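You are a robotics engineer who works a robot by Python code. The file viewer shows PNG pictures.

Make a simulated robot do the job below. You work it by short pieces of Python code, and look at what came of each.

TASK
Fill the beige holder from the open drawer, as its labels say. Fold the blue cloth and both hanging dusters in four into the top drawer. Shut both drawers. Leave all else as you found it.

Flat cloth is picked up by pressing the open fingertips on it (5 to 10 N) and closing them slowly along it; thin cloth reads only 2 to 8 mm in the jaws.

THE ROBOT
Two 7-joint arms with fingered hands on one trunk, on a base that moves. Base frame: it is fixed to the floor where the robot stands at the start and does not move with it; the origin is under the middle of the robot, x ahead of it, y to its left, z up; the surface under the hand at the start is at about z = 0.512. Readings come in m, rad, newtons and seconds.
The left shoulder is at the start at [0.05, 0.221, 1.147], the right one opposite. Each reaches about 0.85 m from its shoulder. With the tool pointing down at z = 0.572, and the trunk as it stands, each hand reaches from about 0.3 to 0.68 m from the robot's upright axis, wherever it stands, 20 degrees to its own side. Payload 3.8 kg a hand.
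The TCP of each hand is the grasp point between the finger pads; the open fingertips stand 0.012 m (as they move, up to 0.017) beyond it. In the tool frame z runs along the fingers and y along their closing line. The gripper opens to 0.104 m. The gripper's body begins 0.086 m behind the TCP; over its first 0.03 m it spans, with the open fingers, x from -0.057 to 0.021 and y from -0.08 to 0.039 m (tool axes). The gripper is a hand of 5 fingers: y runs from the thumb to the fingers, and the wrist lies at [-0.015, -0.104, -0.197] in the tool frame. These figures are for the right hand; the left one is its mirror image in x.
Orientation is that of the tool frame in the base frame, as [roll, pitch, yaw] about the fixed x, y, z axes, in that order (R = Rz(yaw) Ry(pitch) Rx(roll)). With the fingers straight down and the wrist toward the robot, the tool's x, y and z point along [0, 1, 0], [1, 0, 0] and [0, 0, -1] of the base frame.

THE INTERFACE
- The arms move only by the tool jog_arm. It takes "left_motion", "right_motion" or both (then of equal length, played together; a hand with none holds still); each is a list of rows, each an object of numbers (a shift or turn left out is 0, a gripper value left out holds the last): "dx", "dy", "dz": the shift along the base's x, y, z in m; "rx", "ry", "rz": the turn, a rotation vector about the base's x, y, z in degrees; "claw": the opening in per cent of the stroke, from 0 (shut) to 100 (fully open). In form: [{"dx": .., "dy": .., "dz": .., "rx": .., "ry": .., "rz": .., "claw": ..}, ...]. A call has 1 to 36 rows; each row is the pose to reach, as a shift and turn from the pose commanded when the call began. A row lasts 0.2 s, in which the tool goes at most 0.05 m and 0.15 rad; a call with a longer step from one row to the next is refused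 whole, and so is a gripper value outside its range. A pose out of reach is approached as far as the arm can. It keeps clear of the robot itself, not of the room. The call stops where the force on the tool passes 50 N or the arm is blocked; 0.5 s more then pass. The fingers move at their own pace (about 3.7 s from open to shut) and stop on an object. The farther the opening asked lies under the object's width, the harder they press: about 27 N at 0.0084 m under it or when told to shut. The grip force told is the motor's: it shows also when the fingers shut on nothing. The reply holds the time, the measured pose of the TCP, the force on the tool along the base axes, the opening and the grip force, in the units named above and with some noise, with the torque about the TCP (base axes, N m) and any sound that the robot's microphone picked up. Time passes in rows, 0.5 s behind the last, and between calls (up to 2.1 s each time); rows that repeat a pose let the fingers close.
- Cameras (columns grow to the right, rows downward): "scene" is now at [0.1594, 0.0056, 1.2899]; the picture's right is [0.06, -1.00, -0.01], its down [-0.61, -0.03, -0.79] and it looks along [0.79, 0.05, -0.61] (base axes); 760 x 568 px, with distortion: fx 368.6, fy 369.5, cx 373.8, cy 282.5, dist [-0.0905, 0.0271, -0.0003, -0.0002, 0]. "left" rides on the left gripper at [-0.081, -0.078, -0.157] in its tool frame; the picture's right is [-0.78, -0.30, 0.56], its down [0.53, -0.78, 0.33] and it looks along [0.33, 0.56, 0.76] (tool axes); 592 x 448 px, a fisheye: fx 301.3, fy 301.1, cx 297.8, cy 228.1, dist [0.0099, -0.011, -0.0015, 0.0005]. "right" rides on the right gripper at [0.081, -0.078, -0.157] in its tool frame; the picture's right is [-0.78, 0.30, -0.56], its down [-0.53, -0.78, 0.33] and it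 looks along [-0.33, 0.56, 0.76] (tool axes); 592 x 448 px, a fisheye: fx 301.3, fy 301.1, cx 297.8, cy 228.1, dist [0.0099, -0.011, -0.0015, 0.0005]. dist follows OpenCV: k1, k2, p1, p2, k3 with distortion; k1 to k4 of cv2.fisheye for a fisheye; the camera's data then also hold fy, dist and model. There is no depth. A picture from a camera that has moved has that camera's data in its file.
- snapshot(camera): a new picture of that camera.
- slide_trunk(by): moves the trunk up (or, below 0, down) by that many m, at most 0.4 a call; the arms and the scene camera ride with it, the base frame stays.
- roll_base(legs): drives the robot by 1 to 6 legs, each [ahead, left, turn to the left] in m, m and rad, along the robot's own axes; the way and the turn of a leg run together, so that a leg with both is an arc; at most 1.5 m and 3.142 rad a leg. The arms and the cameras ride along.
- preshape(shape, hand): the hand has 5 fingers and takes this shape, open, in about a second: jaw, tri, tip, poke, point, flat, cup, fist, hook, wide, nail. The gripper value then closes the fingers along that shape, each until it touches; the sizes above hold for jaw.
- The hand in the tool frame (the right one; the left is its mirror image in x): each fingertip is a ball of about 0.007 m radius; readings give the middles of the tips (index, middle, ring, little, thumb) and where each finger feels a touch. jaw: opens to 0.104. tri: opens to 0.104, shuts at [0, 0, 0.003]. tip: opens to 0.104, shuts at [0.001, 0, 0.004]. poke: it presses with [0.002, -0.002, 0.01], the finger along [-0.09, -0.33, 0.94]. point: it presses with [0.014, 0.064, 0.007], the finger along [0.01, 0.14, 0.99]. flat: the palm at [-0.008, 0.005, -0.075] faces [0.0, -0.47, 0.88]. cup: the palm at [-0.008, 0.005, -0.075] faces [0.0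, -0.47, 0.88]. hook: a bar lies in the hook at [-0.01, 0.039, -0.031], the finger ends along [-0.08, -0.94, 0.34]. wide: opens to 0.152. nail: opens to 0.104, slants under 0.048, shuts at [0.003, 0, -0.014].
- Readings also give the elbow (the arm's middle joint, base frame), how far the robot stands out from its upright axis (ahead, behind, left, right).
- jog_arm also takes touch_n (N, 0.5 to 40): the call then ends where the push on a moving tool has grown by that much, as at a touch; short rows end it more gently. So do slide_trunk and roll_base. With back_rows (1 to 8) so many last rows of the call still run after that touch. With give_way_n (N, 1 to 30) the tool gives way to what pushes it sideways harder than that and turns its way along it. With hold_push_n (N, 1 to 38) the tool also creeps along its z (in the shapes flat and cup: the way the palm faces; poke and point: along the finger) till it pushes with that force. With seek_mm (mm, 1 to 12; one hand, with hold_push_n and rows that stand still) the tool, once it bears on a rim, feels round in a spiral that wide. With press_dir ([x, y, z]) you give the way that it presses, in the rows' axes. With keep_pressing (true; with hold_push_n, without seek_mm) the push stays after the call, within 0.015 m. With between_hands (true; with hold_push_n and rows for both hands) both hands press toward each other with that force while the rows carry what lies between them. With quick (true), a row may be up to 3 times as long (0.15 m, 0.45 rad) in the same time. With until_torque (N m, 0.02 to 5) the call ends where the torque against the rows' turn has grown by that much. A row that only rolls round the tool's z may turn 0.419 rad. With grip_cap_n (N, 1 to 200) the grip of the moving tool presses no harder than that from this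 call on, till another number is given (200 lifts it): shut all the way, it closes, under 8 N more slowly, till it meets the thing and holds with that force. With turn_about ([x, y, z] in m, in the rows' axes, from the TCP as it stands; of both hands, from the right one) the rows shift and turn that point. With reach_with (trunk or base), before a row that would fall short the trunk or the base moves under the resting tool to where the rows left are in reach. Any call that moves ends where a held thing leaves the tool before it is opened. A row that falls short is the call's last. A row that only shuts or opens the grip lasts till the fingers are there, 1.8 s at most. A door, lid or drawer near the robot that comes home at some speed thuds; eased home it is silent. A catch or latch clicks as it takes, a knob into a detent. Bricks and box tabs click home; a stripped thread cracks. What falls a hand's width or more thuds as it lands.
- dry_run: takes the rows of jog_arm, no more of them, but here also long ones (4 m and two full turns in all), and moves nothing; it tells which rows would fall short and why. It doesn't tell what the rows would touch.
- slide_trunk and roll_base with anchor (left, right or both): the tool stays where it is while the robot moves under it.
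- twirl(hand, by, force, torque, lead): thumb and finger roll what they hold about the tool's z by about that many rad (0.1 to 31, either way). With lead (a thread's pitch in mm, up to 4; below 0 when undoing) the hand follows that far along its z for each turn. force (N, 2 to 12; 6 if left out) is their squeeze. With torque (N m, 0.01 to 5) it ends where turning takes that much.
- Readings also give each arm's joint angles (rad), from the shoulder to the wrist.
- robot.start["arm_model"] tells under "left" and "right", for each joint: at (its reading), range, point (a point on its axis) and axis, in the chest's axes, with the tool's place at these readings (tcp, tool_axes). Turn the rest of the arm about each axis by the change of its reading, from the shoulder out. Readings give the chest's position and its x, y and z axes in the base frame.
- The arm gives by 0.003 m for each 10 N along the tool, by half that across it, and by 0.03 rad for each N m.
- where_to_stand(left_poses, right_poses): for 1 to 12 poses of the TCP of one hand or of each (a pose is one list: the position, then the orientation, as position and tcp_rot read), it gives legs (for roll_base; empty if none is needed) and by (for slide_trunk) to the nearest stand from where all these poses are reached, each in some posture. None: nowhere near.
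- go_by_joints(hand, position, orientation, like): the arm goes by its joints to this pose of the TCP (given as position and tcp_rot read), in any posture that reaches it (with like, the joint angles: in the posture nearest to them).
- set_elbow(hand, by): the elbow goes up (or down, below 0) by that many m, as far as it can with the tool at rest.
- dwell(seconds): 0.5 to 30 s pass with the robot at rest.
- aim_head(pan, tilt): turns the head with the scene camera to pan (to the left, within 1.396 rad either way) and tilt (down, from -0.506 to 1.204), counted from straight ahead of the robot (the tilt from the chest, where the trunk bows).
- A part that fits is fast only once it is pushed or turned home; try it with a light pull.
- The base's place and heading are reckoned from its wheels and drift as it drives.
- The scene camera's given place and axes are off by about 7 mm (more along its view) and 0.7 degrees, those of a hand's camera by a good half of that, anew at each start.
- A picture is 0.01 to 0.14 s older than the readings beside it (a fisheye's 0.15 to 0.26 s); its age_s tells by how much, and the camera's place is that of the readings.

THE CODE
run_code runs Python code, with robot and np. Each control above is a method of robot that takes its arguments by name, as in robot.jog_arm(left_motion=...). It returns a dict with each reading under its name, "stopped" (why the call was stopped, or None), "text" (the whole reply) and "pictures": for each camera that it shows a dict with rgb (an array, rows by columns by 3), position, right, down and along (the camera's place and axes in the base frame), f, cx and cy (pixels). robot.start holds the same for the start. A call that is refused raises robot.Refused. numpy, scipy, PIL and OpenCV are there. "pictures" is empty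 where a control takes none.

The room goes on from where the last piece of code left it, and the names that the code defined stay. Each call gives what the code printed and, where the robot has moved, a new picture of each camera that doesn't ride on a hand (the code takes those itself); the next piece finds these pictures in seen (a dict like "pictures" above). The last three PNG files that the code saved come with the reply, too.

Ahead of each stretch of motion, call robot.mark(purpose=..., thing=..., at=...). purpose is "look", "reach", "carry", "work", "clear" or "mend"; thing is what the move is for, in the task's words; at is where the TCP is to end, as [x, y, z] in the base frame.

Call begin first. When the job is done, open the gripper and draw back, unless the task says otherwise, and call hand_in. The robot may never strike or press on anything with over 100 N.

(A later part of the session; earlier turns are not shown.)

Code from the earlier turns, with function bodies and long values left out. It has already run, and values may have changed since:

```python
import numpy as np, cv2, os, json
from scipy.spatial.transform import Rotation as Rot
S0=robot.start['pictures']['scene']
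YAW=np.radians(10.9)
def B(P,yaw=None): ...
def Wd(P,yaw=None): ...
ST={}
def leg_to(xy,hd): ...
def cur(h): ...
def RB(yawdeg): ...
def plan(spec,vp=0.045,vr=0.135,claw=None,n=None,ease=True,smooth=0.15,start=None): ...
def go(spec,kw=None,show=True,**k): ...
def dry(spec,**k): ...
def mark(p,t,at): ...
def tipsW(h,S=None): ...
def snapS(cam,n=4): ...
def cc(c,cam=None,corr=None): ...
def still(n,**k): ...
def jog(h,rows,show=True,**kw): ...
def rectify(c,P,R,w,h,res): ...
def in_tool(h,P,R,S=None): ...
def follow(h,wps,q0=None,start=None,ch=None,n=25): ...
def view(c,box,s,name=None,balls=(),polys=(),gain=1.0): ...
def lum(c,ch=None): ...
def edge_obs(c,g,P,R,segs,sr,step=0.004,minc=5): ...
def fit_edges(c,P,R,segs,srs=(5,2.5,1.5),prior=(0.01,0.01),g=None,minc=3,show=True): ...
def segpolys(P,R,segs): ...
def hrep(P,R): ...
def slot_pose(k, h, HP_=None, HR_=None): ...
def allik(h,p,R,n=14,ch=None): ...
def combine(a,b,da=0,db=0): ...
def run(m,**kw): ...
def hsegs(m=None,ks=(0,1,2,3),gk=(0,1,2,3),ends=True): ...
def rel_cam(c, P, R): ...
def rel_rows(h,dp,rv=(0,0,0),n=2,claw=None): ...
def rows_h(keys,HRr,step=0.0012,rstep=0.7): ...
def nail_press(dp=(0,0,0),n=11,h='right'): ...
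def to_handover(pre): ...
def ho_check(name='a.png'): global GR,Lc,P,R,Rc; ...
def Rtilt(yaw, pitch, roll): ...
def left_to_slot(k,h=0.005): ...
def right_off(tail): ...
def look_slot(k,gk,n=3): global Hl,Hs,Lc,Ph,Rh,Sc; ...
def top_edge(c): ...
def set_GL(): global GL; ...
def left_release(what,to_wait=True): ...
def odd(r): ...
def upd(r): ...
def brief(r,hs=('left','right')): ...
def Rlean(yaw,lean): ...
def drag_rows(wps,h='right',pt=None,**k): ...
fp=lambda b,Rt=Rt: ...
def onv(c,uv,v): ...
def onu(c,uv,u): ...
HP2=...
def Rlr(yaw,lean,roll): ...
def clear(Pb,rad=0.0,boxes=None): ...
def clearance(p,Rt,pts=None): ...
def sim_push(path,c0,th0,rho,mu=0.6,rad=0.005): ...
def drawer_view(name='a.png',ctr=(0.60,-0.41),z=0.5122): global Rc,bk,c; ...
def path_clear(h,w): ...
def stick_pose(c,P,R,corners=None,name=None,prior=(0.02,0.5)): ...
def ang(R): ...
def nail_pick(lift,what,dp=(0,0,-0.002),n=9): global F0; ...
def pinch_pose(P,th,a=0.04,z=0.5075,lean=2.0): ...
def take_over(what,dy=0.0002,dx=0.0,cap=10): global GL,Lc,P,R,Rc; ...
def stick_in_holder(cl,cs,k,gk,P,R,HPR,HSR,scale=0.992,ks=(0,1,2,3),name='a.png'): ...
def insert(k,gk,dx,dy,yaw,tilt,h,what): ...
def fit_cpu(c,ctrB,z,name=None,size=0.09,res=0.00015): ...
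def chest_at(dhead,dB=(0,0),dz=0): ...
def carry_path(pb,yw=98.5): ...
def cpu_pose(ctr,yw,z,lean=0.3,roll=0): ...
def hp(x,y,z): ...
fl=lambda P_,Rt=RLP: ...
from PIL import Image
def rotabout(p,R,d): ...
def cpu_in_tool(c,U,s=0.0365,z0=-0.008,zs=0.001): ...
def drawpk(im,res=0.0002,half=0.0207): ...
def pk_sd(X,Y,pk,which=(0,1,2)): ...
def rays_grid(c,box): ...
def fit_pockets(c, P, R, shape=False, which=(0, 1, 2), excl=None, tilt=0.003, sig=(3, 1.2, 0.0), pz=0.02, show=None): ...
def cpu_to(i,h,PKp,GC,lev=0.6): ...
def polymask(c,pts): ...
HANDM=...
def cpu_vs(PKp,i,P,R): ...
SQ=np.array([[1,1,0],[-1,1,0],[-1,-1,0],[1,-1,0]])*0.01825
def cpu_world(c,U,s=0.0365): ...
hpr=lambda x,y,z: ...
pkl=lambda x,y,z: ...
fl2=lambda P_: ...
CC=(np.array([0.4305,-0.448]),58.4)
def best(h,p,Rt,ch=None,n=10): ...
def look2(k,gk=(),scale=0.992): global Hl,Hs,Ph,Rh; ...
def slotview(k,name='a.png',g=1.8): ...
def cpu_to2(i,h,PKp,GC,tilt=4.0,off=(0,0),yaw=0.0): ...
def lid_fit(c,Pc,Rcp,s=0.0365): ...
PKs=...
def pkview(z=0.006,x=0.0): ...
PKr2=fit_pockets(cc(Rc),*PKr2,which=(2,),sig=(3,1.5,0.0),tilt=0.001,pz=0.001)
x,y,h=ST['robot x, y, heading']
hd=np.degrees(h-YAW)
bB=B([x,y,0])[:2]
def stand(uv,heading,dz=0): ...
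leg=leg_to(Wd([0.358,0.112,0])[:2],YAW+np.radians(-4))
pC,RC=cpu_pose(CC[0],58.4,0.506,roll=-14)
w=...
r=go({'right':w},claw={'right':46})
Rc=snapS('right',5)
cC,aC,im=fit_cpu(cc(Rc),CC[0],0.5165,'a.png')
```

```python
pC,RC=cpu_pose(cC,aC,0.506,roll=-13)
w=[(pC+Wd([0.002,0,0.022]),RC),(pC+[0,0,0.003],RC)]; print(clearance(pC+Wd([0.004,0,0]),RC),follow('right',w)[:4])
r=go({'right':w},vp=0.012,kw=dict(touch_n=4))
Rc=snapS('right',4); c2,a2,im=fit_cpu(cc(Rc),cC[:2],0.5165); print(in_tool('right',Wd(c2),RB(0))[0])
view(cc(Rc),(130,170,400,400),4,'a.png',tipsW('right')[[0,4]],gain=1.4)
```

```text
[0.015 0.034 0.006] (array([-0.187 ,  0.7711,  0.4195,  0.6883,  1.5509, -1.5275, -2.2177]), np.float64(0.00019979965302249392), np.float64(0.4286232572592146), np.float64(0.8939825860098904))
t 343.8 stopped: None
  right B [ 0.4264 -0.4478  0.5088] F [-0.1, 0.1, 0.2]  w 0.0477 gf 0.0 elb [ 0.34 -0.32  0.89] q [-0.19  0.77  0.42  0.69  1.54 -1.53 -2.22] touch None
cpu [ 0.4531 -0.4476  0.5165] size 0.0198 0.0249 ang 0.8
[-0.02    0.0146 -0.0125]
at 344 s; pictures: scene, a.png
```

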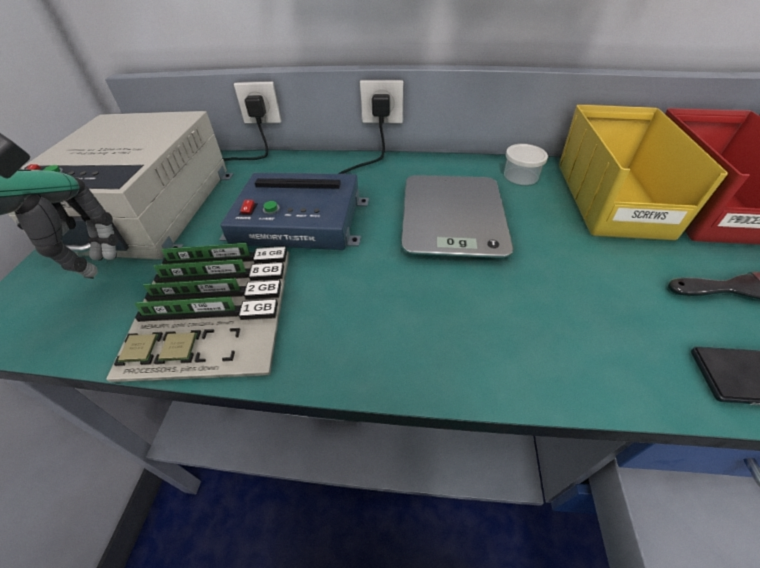

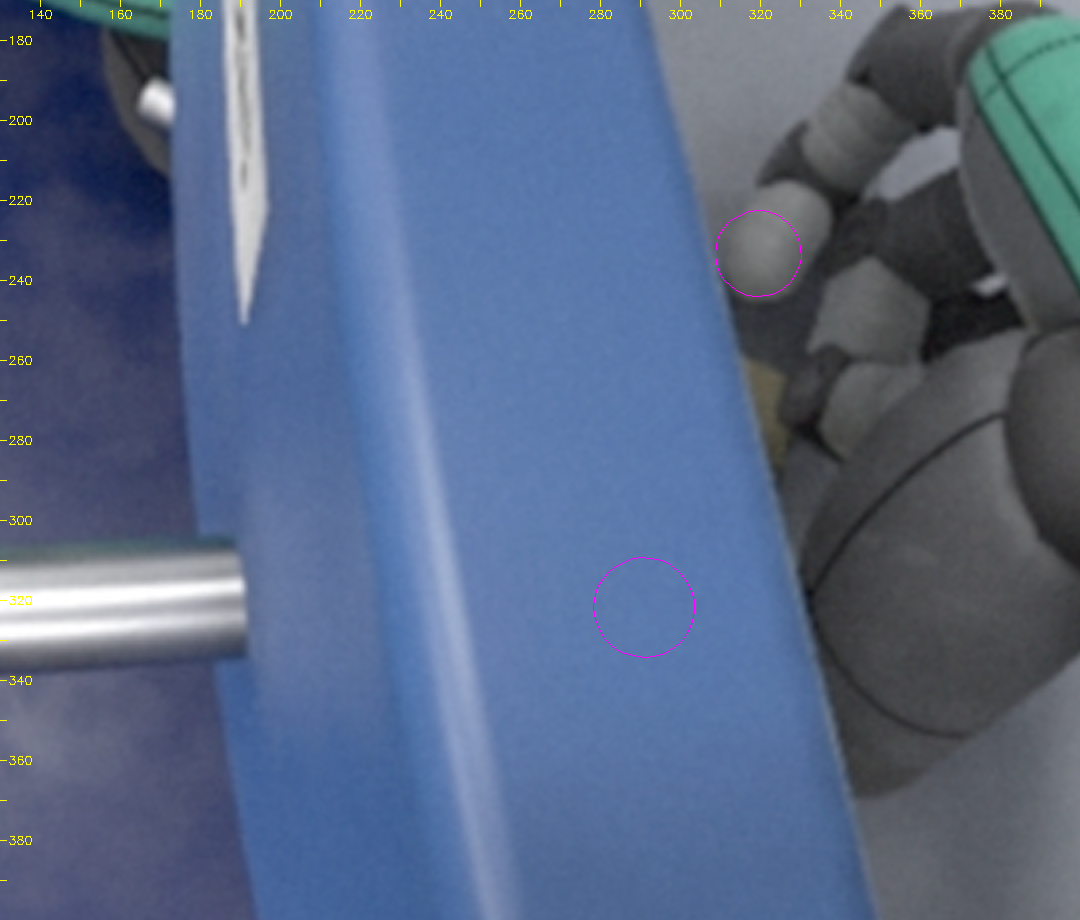

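```python
r=jog('right',still(5),hold_push_n=3,press_dir=[0,0,-1]); print(r['right_torque'])
if not any(t is not None for t in r.get('right_touch',[])) and r['right_wrist_force'][2]<2: r=jog('right',still(3),hold_push_n=3.5,press_dir=[0,0,-1]); print(r['right_torque'])
if any(t is not None for t in r.get('right_touch',[])):
    r=jog('right',still(1,claw=0),hold_push_n=3,press_dir=[0,0,-1],grip_cap_n=6); print(r['right_fingertips'])
```

```text
t 345.1 stopped: None
  right B [ 0.4273 -0.4484  0.5059] F [-0.3, -0.1, 3.3] [-0.21, 0.02, 0.59] w 0.0476 gf 0.1 elb [ 0.34 -0.32  0.89] q [-0.16  0.77  0.41  0.66  1.54 -1.53 -2.23] touch [None, None, None, None, [-0.0016, -0.0262, -0.0062]]
[-0.07, 0.0, -0.02]
t 346.6 stopped: None
  right B [ 0.4272 -0.4486  0.5053] F [-0.5, -0.6, 2.9]  w 0.035 gf 6.0 elb [ 0.34 -0.32  0.89] q [-0.16  0.77  0.41  0.65  1.53 -1.53 -2.24] touch [[0.0003, 0.0205, -0.0111], None, None, None, [-0.0016, -0.0209, -0.0093]]
[[0.0014, 0.0237, -0.0137], [-0.0095, -0.0028, -0.0541], [-0.0238, -0.0074, -0.062], [-0.0365, -0.0072, -0.0676], [0.0026, -0.0257, -0.0151]]
at 347 s; pictures: scene
```

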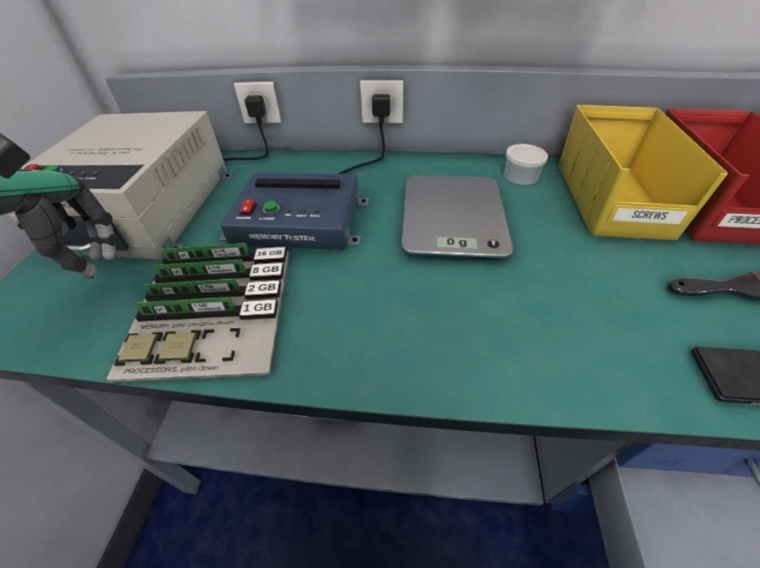

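```python
p0,R0=cur('right')
w=[(p0+Wd([0.010,0,0.05]),R0),(Wd([0.48,-0.44,0.68]),Rlr(58,0,-10)),(Wd([0.54,-0.39,0.86]),Rlr(58,0,-8)),(Wd([0.68,-0.23,0.915]),Rlr(58,0,-8)),(Wd([0.775,-0.05,0.915]),Rlr(59.6,0,-8))]
print(path_clear('right',w),follow('right',w)[:4])
rows=plan({'right':w},vp=0.04)['right_motion']; rows=[dict(dz=0.003),dict(dx=0.001,dz=0.008)]+[x for x in rows if x['dz']>0.012]
d=robot.dry_run(right_motion=rows); print(d['text'][:60])
mark("carry","processor to its pocket in the holder",hp(0.052,-0.052,-0.014))
if 'every row' in d['text']:
    r=jog('right',rows)
    if not r['stopped'] and r['right_grip_width']>0.03:
        r=upd(robot.roll_base(legs=[leg_to(Wd([0.36,0.15,0])[:2],YAW+np.radians(34))])); brief(r); print(r['robot x, y, heading'])
        Rc=snapS('right',5); Image.fromarray(np.uint8(Rc['rgb'])).resize((1184,896),Image.LANCZOS).save('r.png'); view(cc(Rc),(250,220,345,330),10,'a.png',gain=1.3)
```

```text
[0.012 0.036 0.003] (array([-0.6896,  2.0169,  0.8814,  2.1218,  2.1323, -0.7929, -0.3717]), np.float64(5.132668560394922e-05), np.float64(0.1767523909857609), np.float64(0.892475894395691))
every row is in reach
right fingertips at the last pose, as 
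t 352.0 stopped: None
  right B [ 0.7738 -0.0484  0.9138] F [0.0, -0.5, -0.7]  w 0.0343 gf 6.4 elb [ 0.51 -0.37  1.16] q [-0.73  2.01  0.92  2.12  2.11 -0.8  -0.35] touch [[-0.0028, 0.0201, -0.0076], None, None, None, [-0.0021, -0.0208, -0.0074]]
t 354.2 stopped: None
  left B [0.4764 0.7144 0.9499] F [0.5, 0.5, -0.1]  w 0.0155 gf 0.0 elb [0.07 0.56 1.15] q [ 1.29  1.98 -0.98  2.33  1.4  -1.02  0.7 ] touch None
  right B [0.789  0.2844 0.9136] F [0.1, -0.2, -0.6]  w 0.0343 gf 6.0 elb [ 0.79 -0.13  1.16] q [-0.73  2.01  0.92  2.12  2.1  -0.8  -0.36] touch [[-0.0026, 0.0202, -0.0081], None, None, None, [-0.0019, -0.0196, -0.0087]]
[0.3225, 0.2198, 0.783]
at 354 s; pictures: scene, r.png, a.png
```

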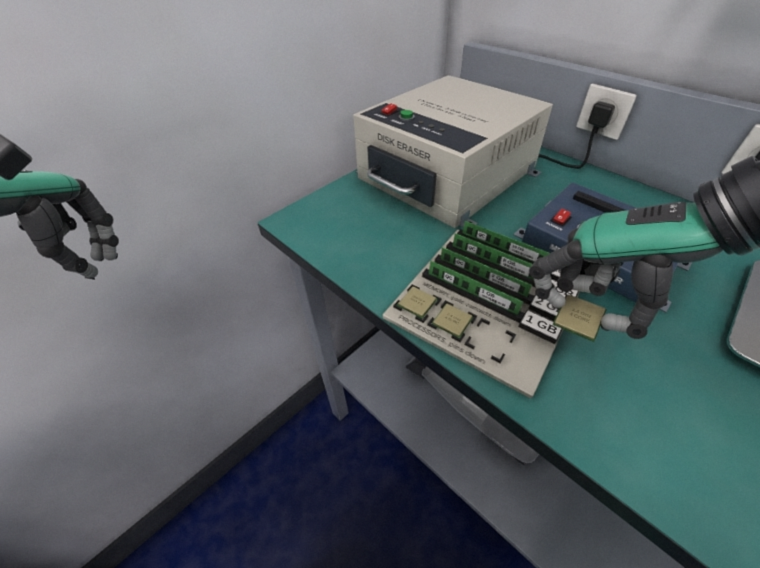

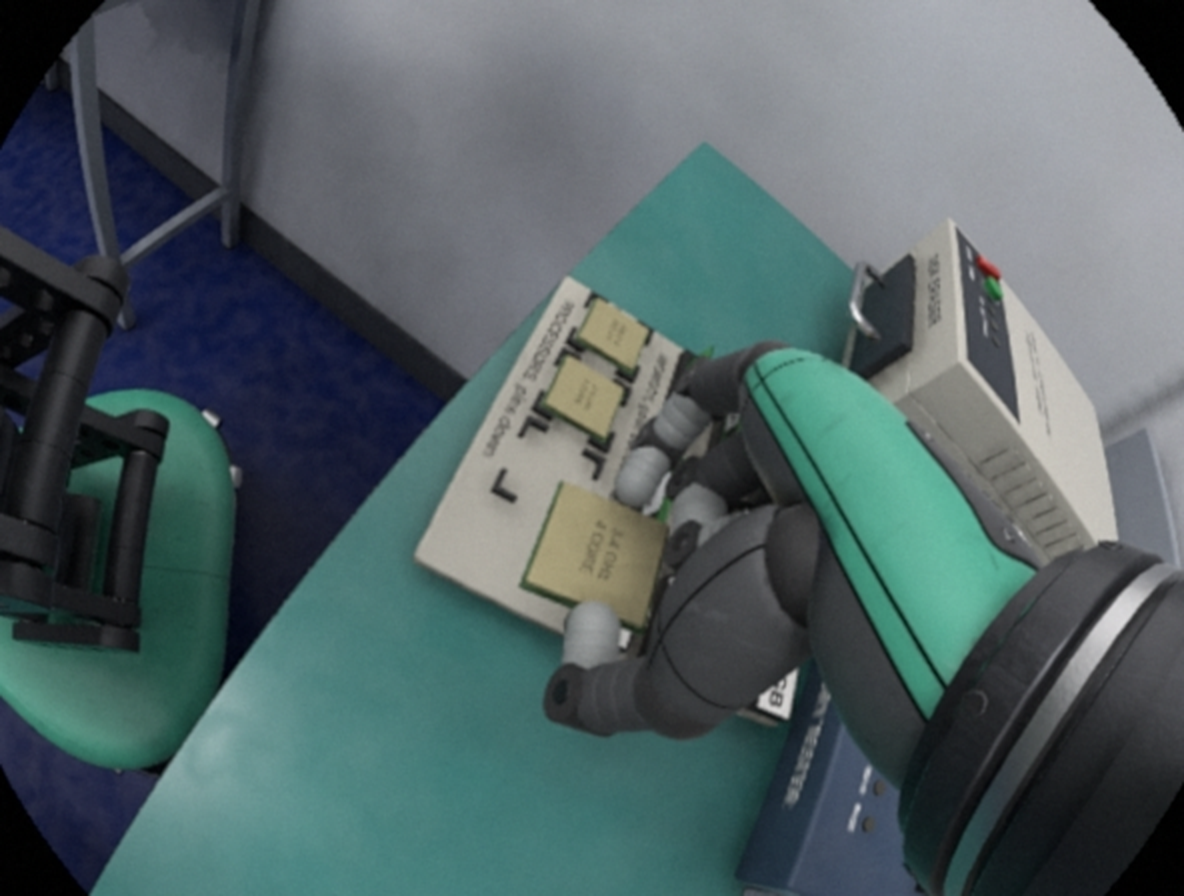

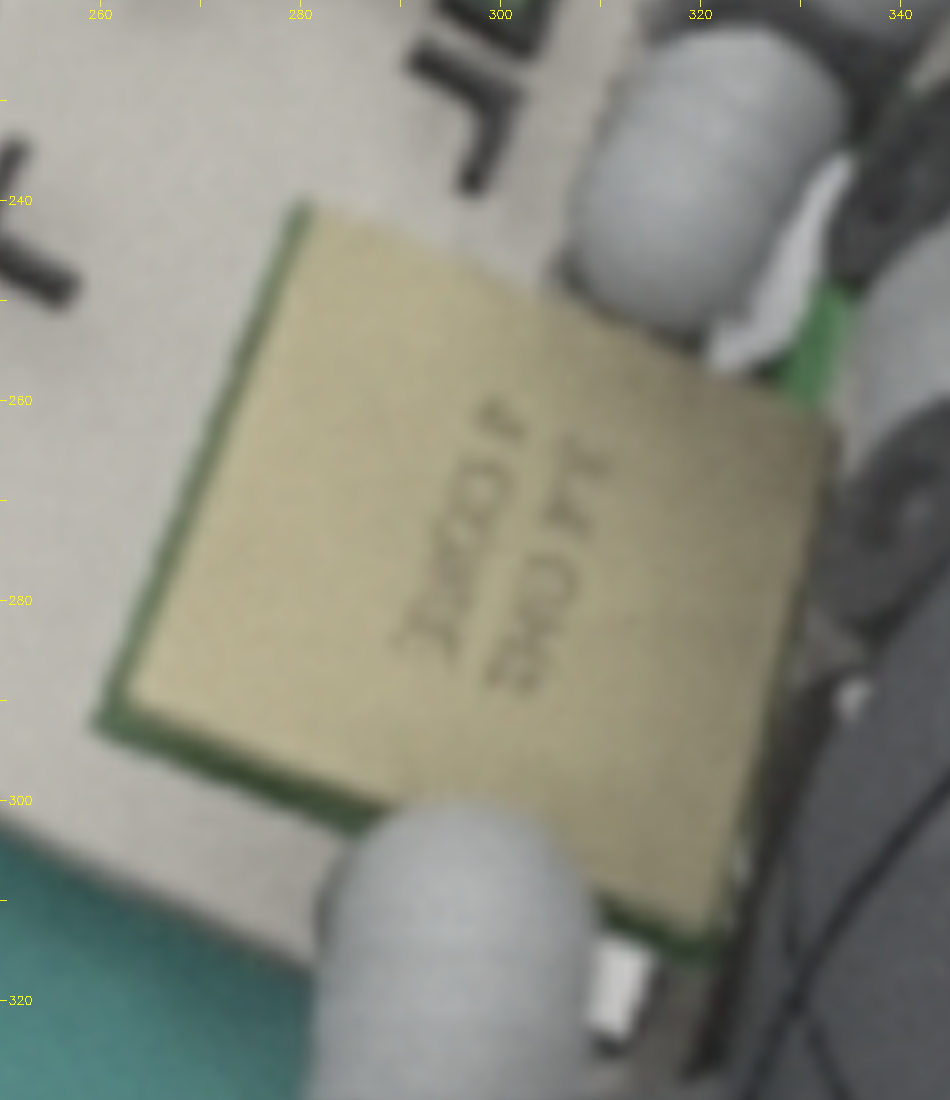

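```python
U=np.array([(282.0,240.3),(333.6,262.6),(320.8,313.6),(262.9,290.2)]); GC=cpu_in_tool(Rc,U)
def chroma(c,d=2):
    f=cv2.GaussianBlur(c['rgb'].astype(np.float32),(0,0),0.8); m=((f[...,1]-f[...,2])>0.14*f[...,1]+2).astype(np.uint8); return cv2.dilate(m,np.ones((2*d+1,2*d+1)))>0
HANDM2=HANDM|polymask(Rc,[(278,236),(256,295),(300,310),(320,250)])
R_pk=Rot.from_euler('z',YAW)*Rot.from_euler('xyz',np.radians([-0.7,0.25,8.0-90]))
PKr=fit_pockets(cc(Rc),PKr2[0],R_pk,which=(0,1,2),excl=HANDM2|chroma(Rc,1),sig=(4,2,1,0.0),tilt=0.001,pz=0.002)
Sc=snapS('scene',6); PKs=fit_pockets(cc(Sc),PKs[0],PKs[1],which=(0,1,2),excl=chroma(Sc,1),sig=(4,2,1,0.0),tilt=0.001,pz=0.002)
Image.fromarray(np.vstack([drawpk(rectify(cc(c_),H_[0]+[0,0,0.004],H_[1],0.22,0.09,0.0002)) for c_,H_ in ((Rc,PKr),(Sc,PKs))])).save('a.png')
p,Rt=cpu_to2(2,0.009,PKr,GC,tilt=7); w=[(p+Wd([-0.002,-0.015,0.035]),Rt),(p,Rt)]; print(B(p),np.degrees((RB(98).inv()*Rt).as_rotvec())); print(follow('right',w)[:4])
hpts=PKr[1].inv().apply(p-[0,0,0.009]+Rt.apply(HP2)-PKr[0]); print('hand points beyond y=.04, lowest z',hpts[hpts[:,1]>0.04][:,2].min() if (hpts[:,1]>0.04).any() else None)
```

```text
cpu top in tool [ 0.0025 -0.0016 -0.0105] [  3.1 -17.1  -0.2] 0.03650000000292796 0.11
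pockets res 1.92 shape [0.0208 0.0025 0.0096 0.0044 0.9   ] [0.7668 0.4084 0.8231] [-0.41  1.12  8.07]
pockets res 1.16 shape [0.0208 0.0025 0.0096 0.0044 0.9   ] [0.7573 0.4095 0.8361] [-0.56 -0.09  9.24]
[0.7744 0.3589 0.8274] [-1.5731 10.1317  0.0436]
(array([-0.9938,  2.3102,  0.9175,  1.9602,  2.0834, -0.504 , -0.328 ]), np.float64(6.836171238595736e-05), np.float64(0.15814459246851809), np.float64(1.151316147895087))
hand points beyond y=.04, lowest z 0.0306580694692898
at 354 s; pictures: a.png
```

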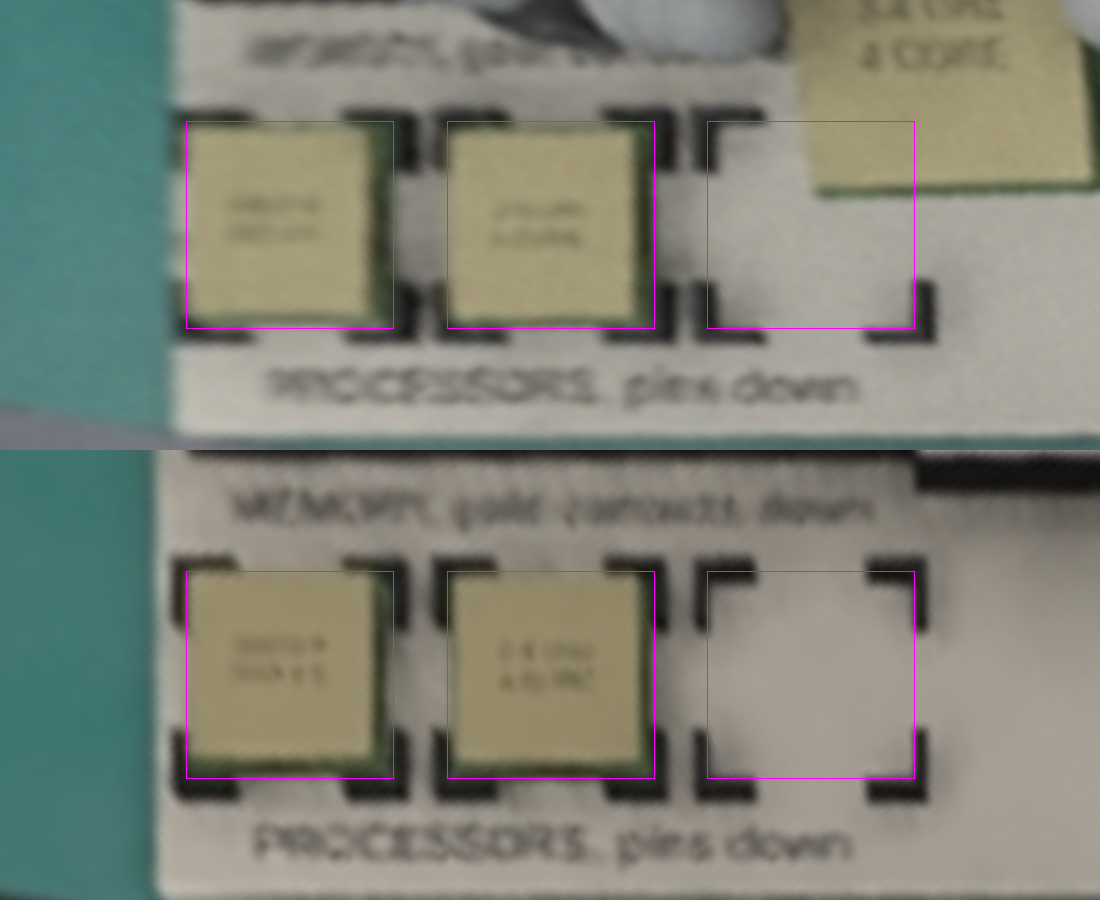

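```python
PKr=(Wd([0.7655,0.4075,0.8255]),Rot.from_euler('z',YAW)*Rot.from_euler('xyz',np.radians([-0.7,0.25,8.1-90])))
p,Rt=cpu_to2(2,0.0095,PKr,GC,tilt=9,yaw=-1.0); w=[(p+Wd([-0.002,-0.012,0.03]),Rt),(p,Rt)]
r=go({'right':w},vp=0.03)
Rc=snapS('right',6); Sc=snapS('scene',6)
PKr2=fit_pockets(cc(Rc),*PKr,excl=HANDM2|chroma(Rc,1),sig=(3,1.5,0.0),tilt=0.0003,pz=0.0005)
Pc,Rcp=cpu_world(Rc,U); o,rv=cpu_vs(PKr2,2,Pc,Rcp)
view(cc(Rc),(230,200,350,340),8,'b.png',polys=[Pc+Rcp.apply(SQ[[0,1,2,3,0]])],gain=1.2); pkview(0.006,0.03)
```

```text
t 355.7 stopped: None
  right B [0.773  0.3583 0.8304] F [-0.2, -0.1, -0.8]  w 0.0343 gf 6.0 elb [ 0.82 -0.04  1.16] q [-0.95  2.32  0.88  2.    2.01 -0.47 -0.24] touch [[-0.0016, 0.0196, -0.0085], None, None, None, [-0.0018, -0.0196, -0.0081]]
pockets res 1.35 shape [0.0208 0.0025 0.0096 0.0044 0.9   ] [0.7652 0.4086 0.824 ] [-0.7   0.25  8.2 ]
cpu top in tool [ 0.0025 -0.0018 -0.0107] [  3.2 -17.1  -0.3] 0.03649999999717616 0.11
cpu top vs pocket mm [ 0.9 -0.7 17.5] rot [ 9.7 -2.  -0.7]
at 356 s; pictures: scene, b.png, a.png
```

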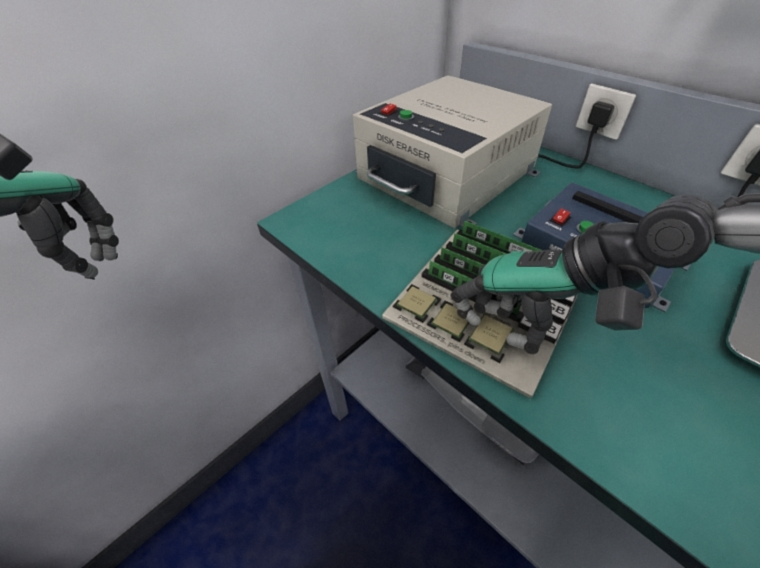

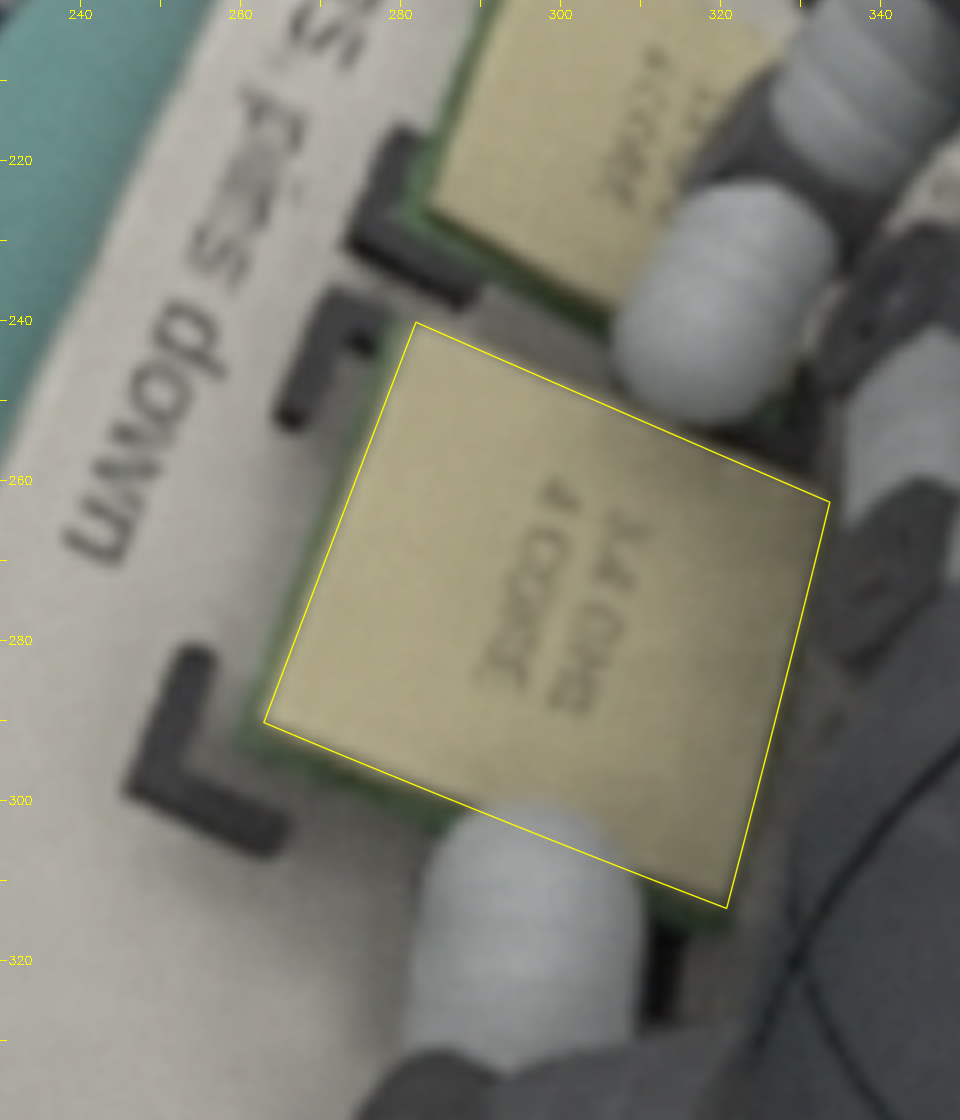

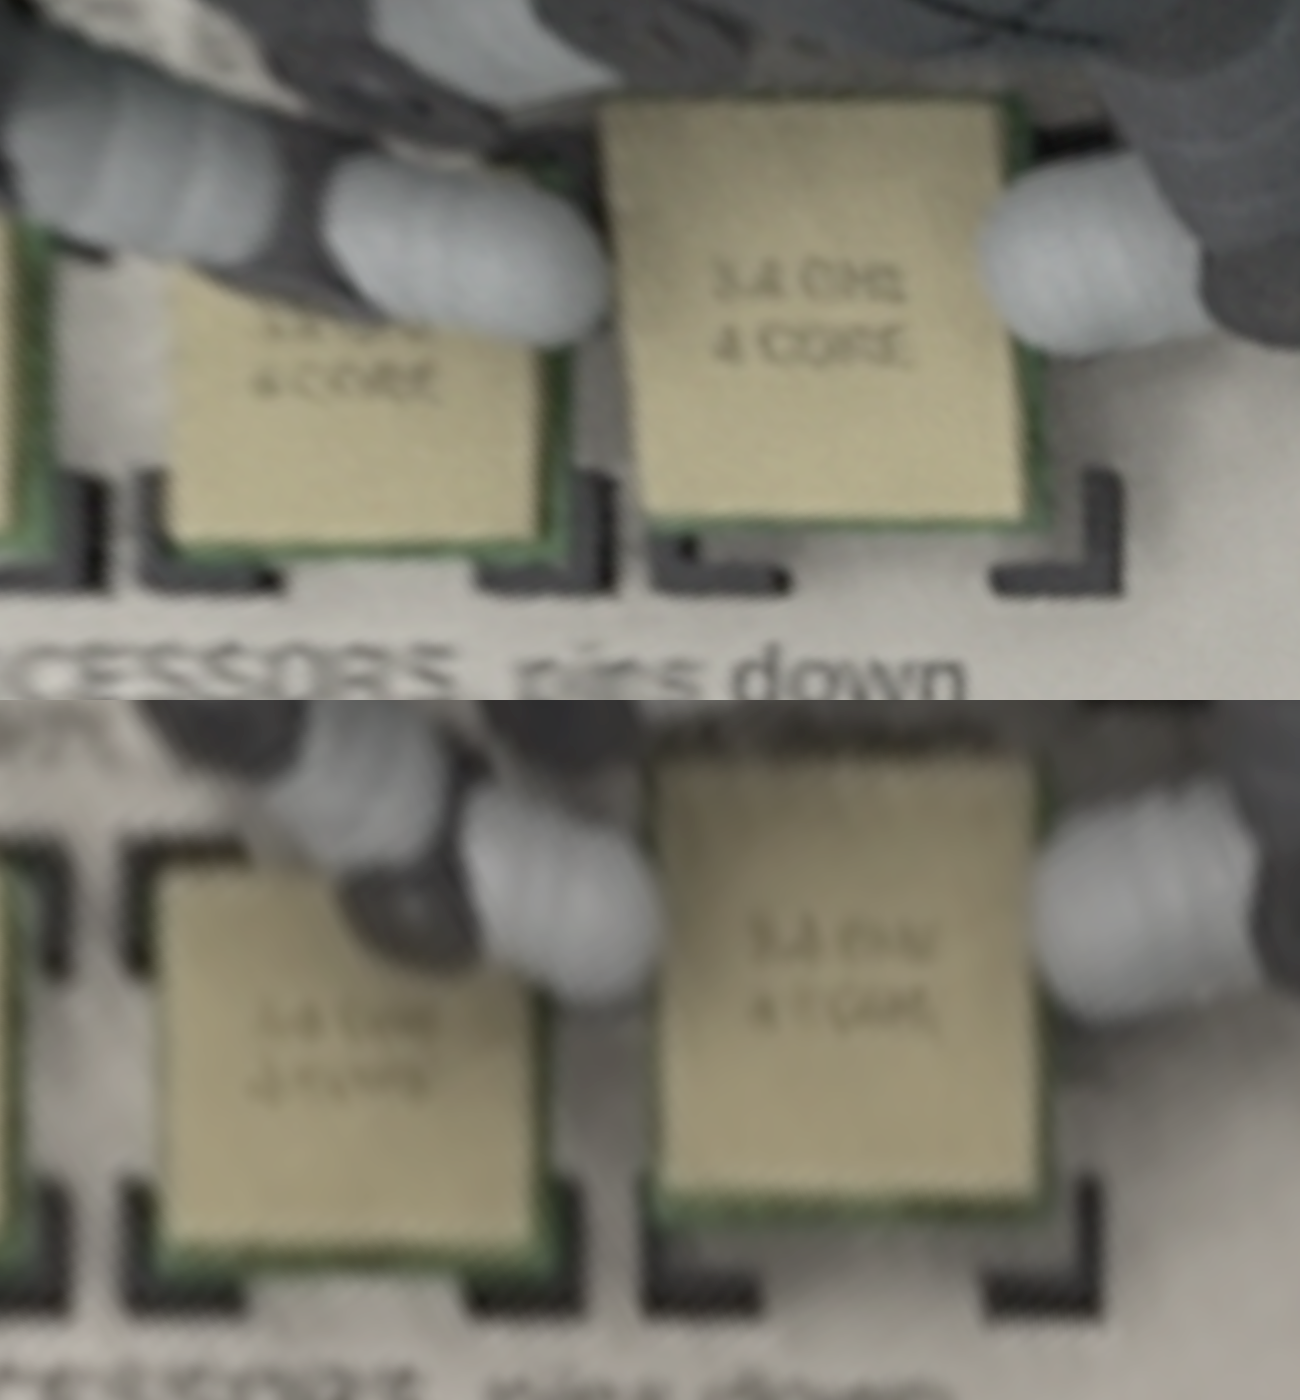

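```python
Rh_=Rot.from_euler('z',PKr2[1].as_euler('xyz')[2]); z0=ST['right_position'][2]
rows=rows_h([(0.0010,0,-0.0012,0,0,0),(0.0010,0,-0.0046,0,0,0),(0.0010,-0.0015,-0.0052,0,0,0),(0.0010,-0.0012,-0.011,0,0,0)],Rh_,step=0.0015)
r=jog('right',rows,touch_n=2.5); print(len(rows),'sank',z0-r['right_position'][2],r['right_torque'])
Rc=snapS('right',6); Sc=snapS('scene',6)
PKr2=fit_pockets(cc(Rc),*PKr2,excl=HANDM2|chroma(Rc,1),sig=(3,1.5,0.0),tilt=0.0003,pz=0.0005); pkview(0.006,0.03)
```

```text
!! stopped in row 11 (right hand): the force on the tool changed by as much as was asked; the commanded pose now lies on the row's line, as far along as the tool got
t 358.7 stopped: stopped in row 11 (right hand): the force on the tool changed by as much as was asked; the
  right B [0.7722 0.357  0.8207] F [-0.3, -0.1, 0.4]  w 0.0343 gf 5.8 elb [ 0.82 -0.04  1.16] q [-0.96  2.32  0.87  2.    1.99 -0.45 -0.24] touch [[-0.0019, 0.0199, -0.0075], None, None, [-0.0481, 0.01, -0.0403], [-0.0019, -0.0201, -0.0074]]
11 sank 0.009700000000000042 [0.0, -0.03, -0.01]
pockets res 1.2 shape [0.0208 0.0025 0.0096 0.0044 0.9   ] [0.7653 0.407  0.8249] [-0.7   0.25  8.1 ]
at 359 s; pictures: scene, a.png
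```

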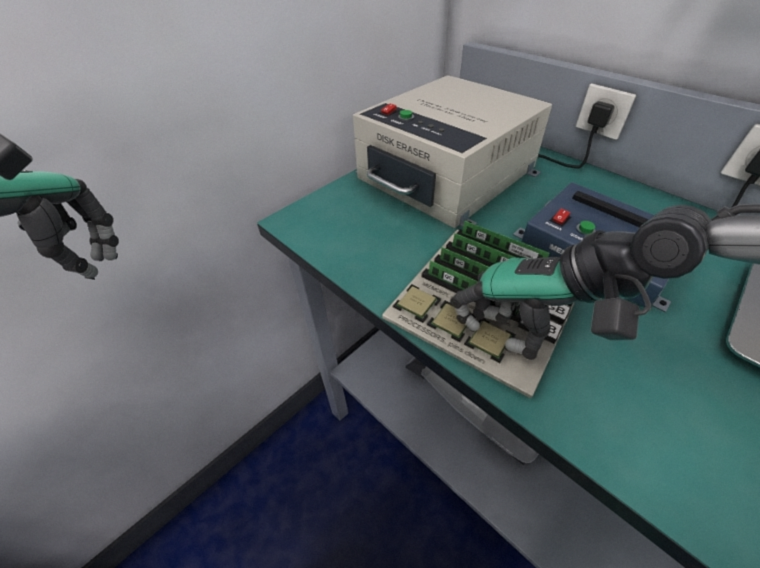

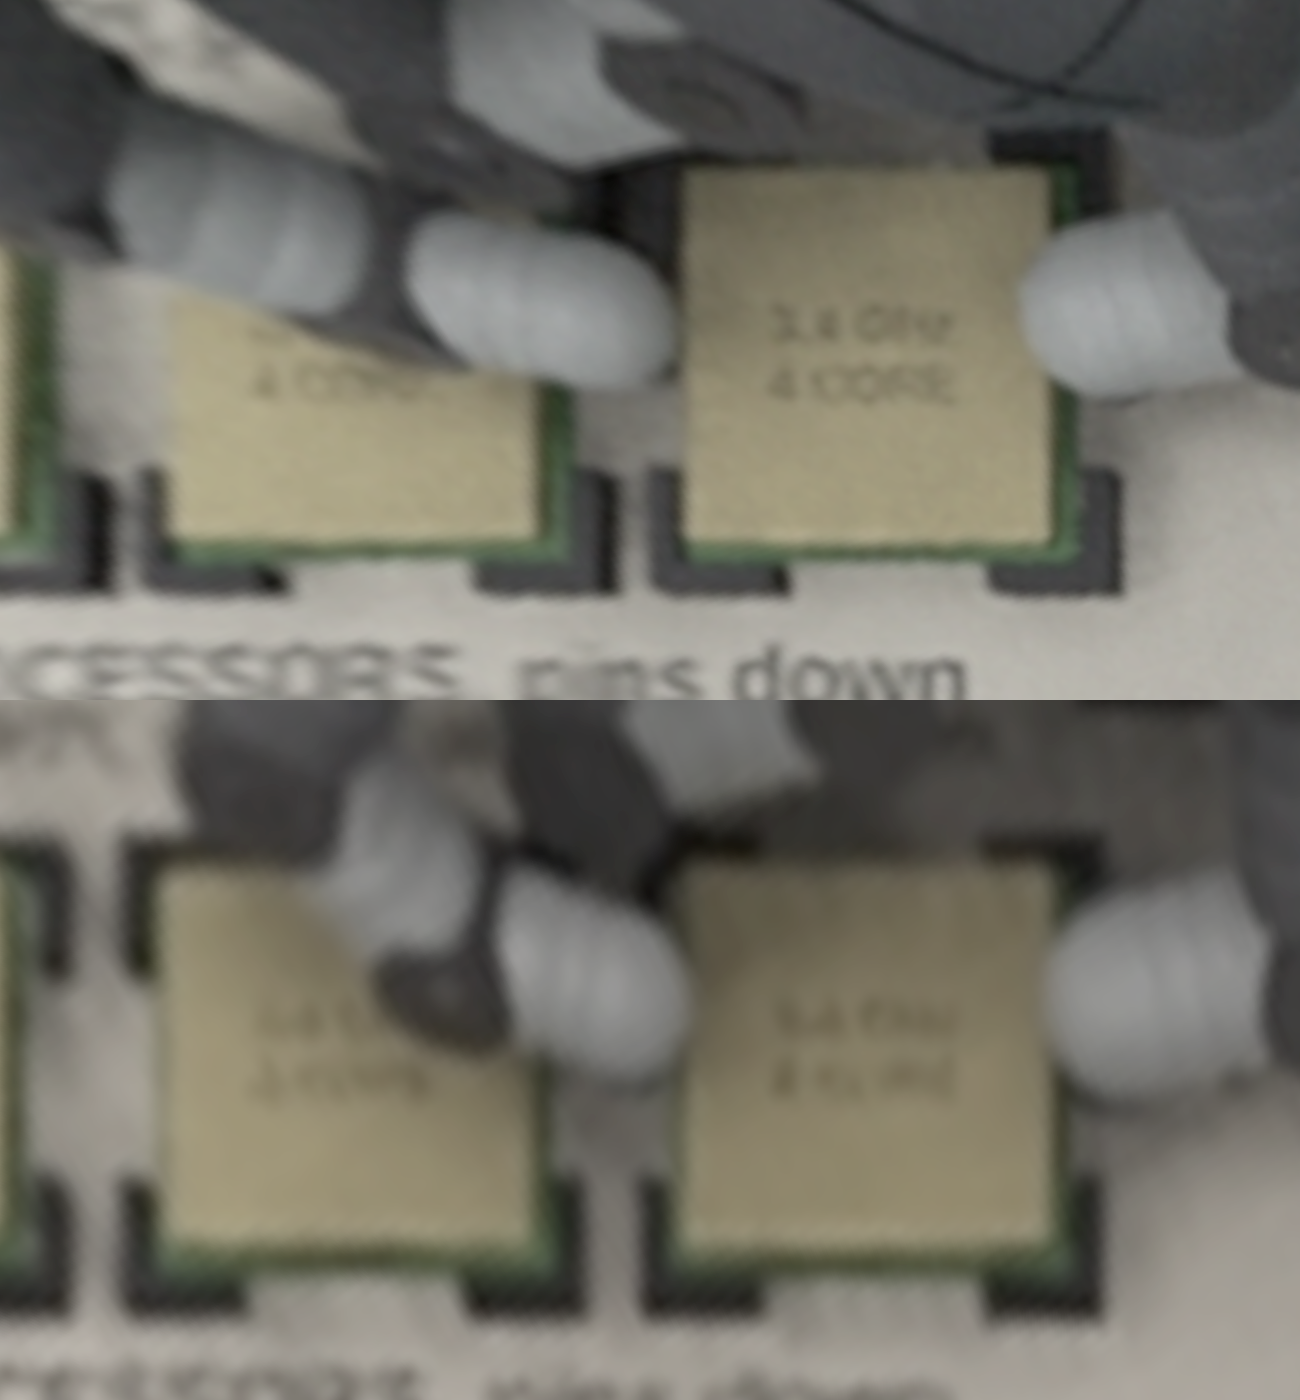

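```python
p0,R0=cur('right'); mark("clear","processor",Wd([0.76,0.27,0.93]))
r=jog('right',still(1,claw=40))
w=[(p0+[0,0,0.03],R0),(Wd([0.765,0.27,0.93]),RB(75))]
rows=[dict(dz=0.003),dict(dz=0.010)]+[x for x in plan({'right':w},vp=0.04)['right_motion'] if x['dz']>0.015]
r=jog('right',rows)
Rc=snapS('right',6); Sc=snapS('scene',6)
view(cc(Sc),(370,200,590,410),5,'a.png'); Image.fromarray(np.uint8(Rc['rgb'])).resize((1184,896),Image.LANCZOS).save('r.png')
Image.fromarray(np.uint8(S0['rgb'])).resize((1520,1136),Image.LANCZOS).save('s.png')
```

```text
t 359.7 stopped: None
  right B [0.7723 0.357  0.8208] F [-0.4, -0.1, 0.8] [-0.35, -0.09, 0.87] w 0.0405 gf 0.2 elb [ 0.82 -0.04  1.16] q [-0.96  2.32  0.87  2.    1.99 -0.45 -0.24] touch [[0.0012, 0.0331, -0.0078], None, None, [-0.0474, 0.0107, -0.0399], None]
t 361.7 stopped: None
  right B [0.764  0.2704 0.9296] F [0.0, 0.4, 0.0]  w 0.0417 gf 0.1 elb [ 0.75 -0.15  1.21] q [-0.24  2.05  0.54  2.46  1.54 -0.68  0.56] touch None
at 362 s; pictures: scene, a.png, r.png, s.png
```

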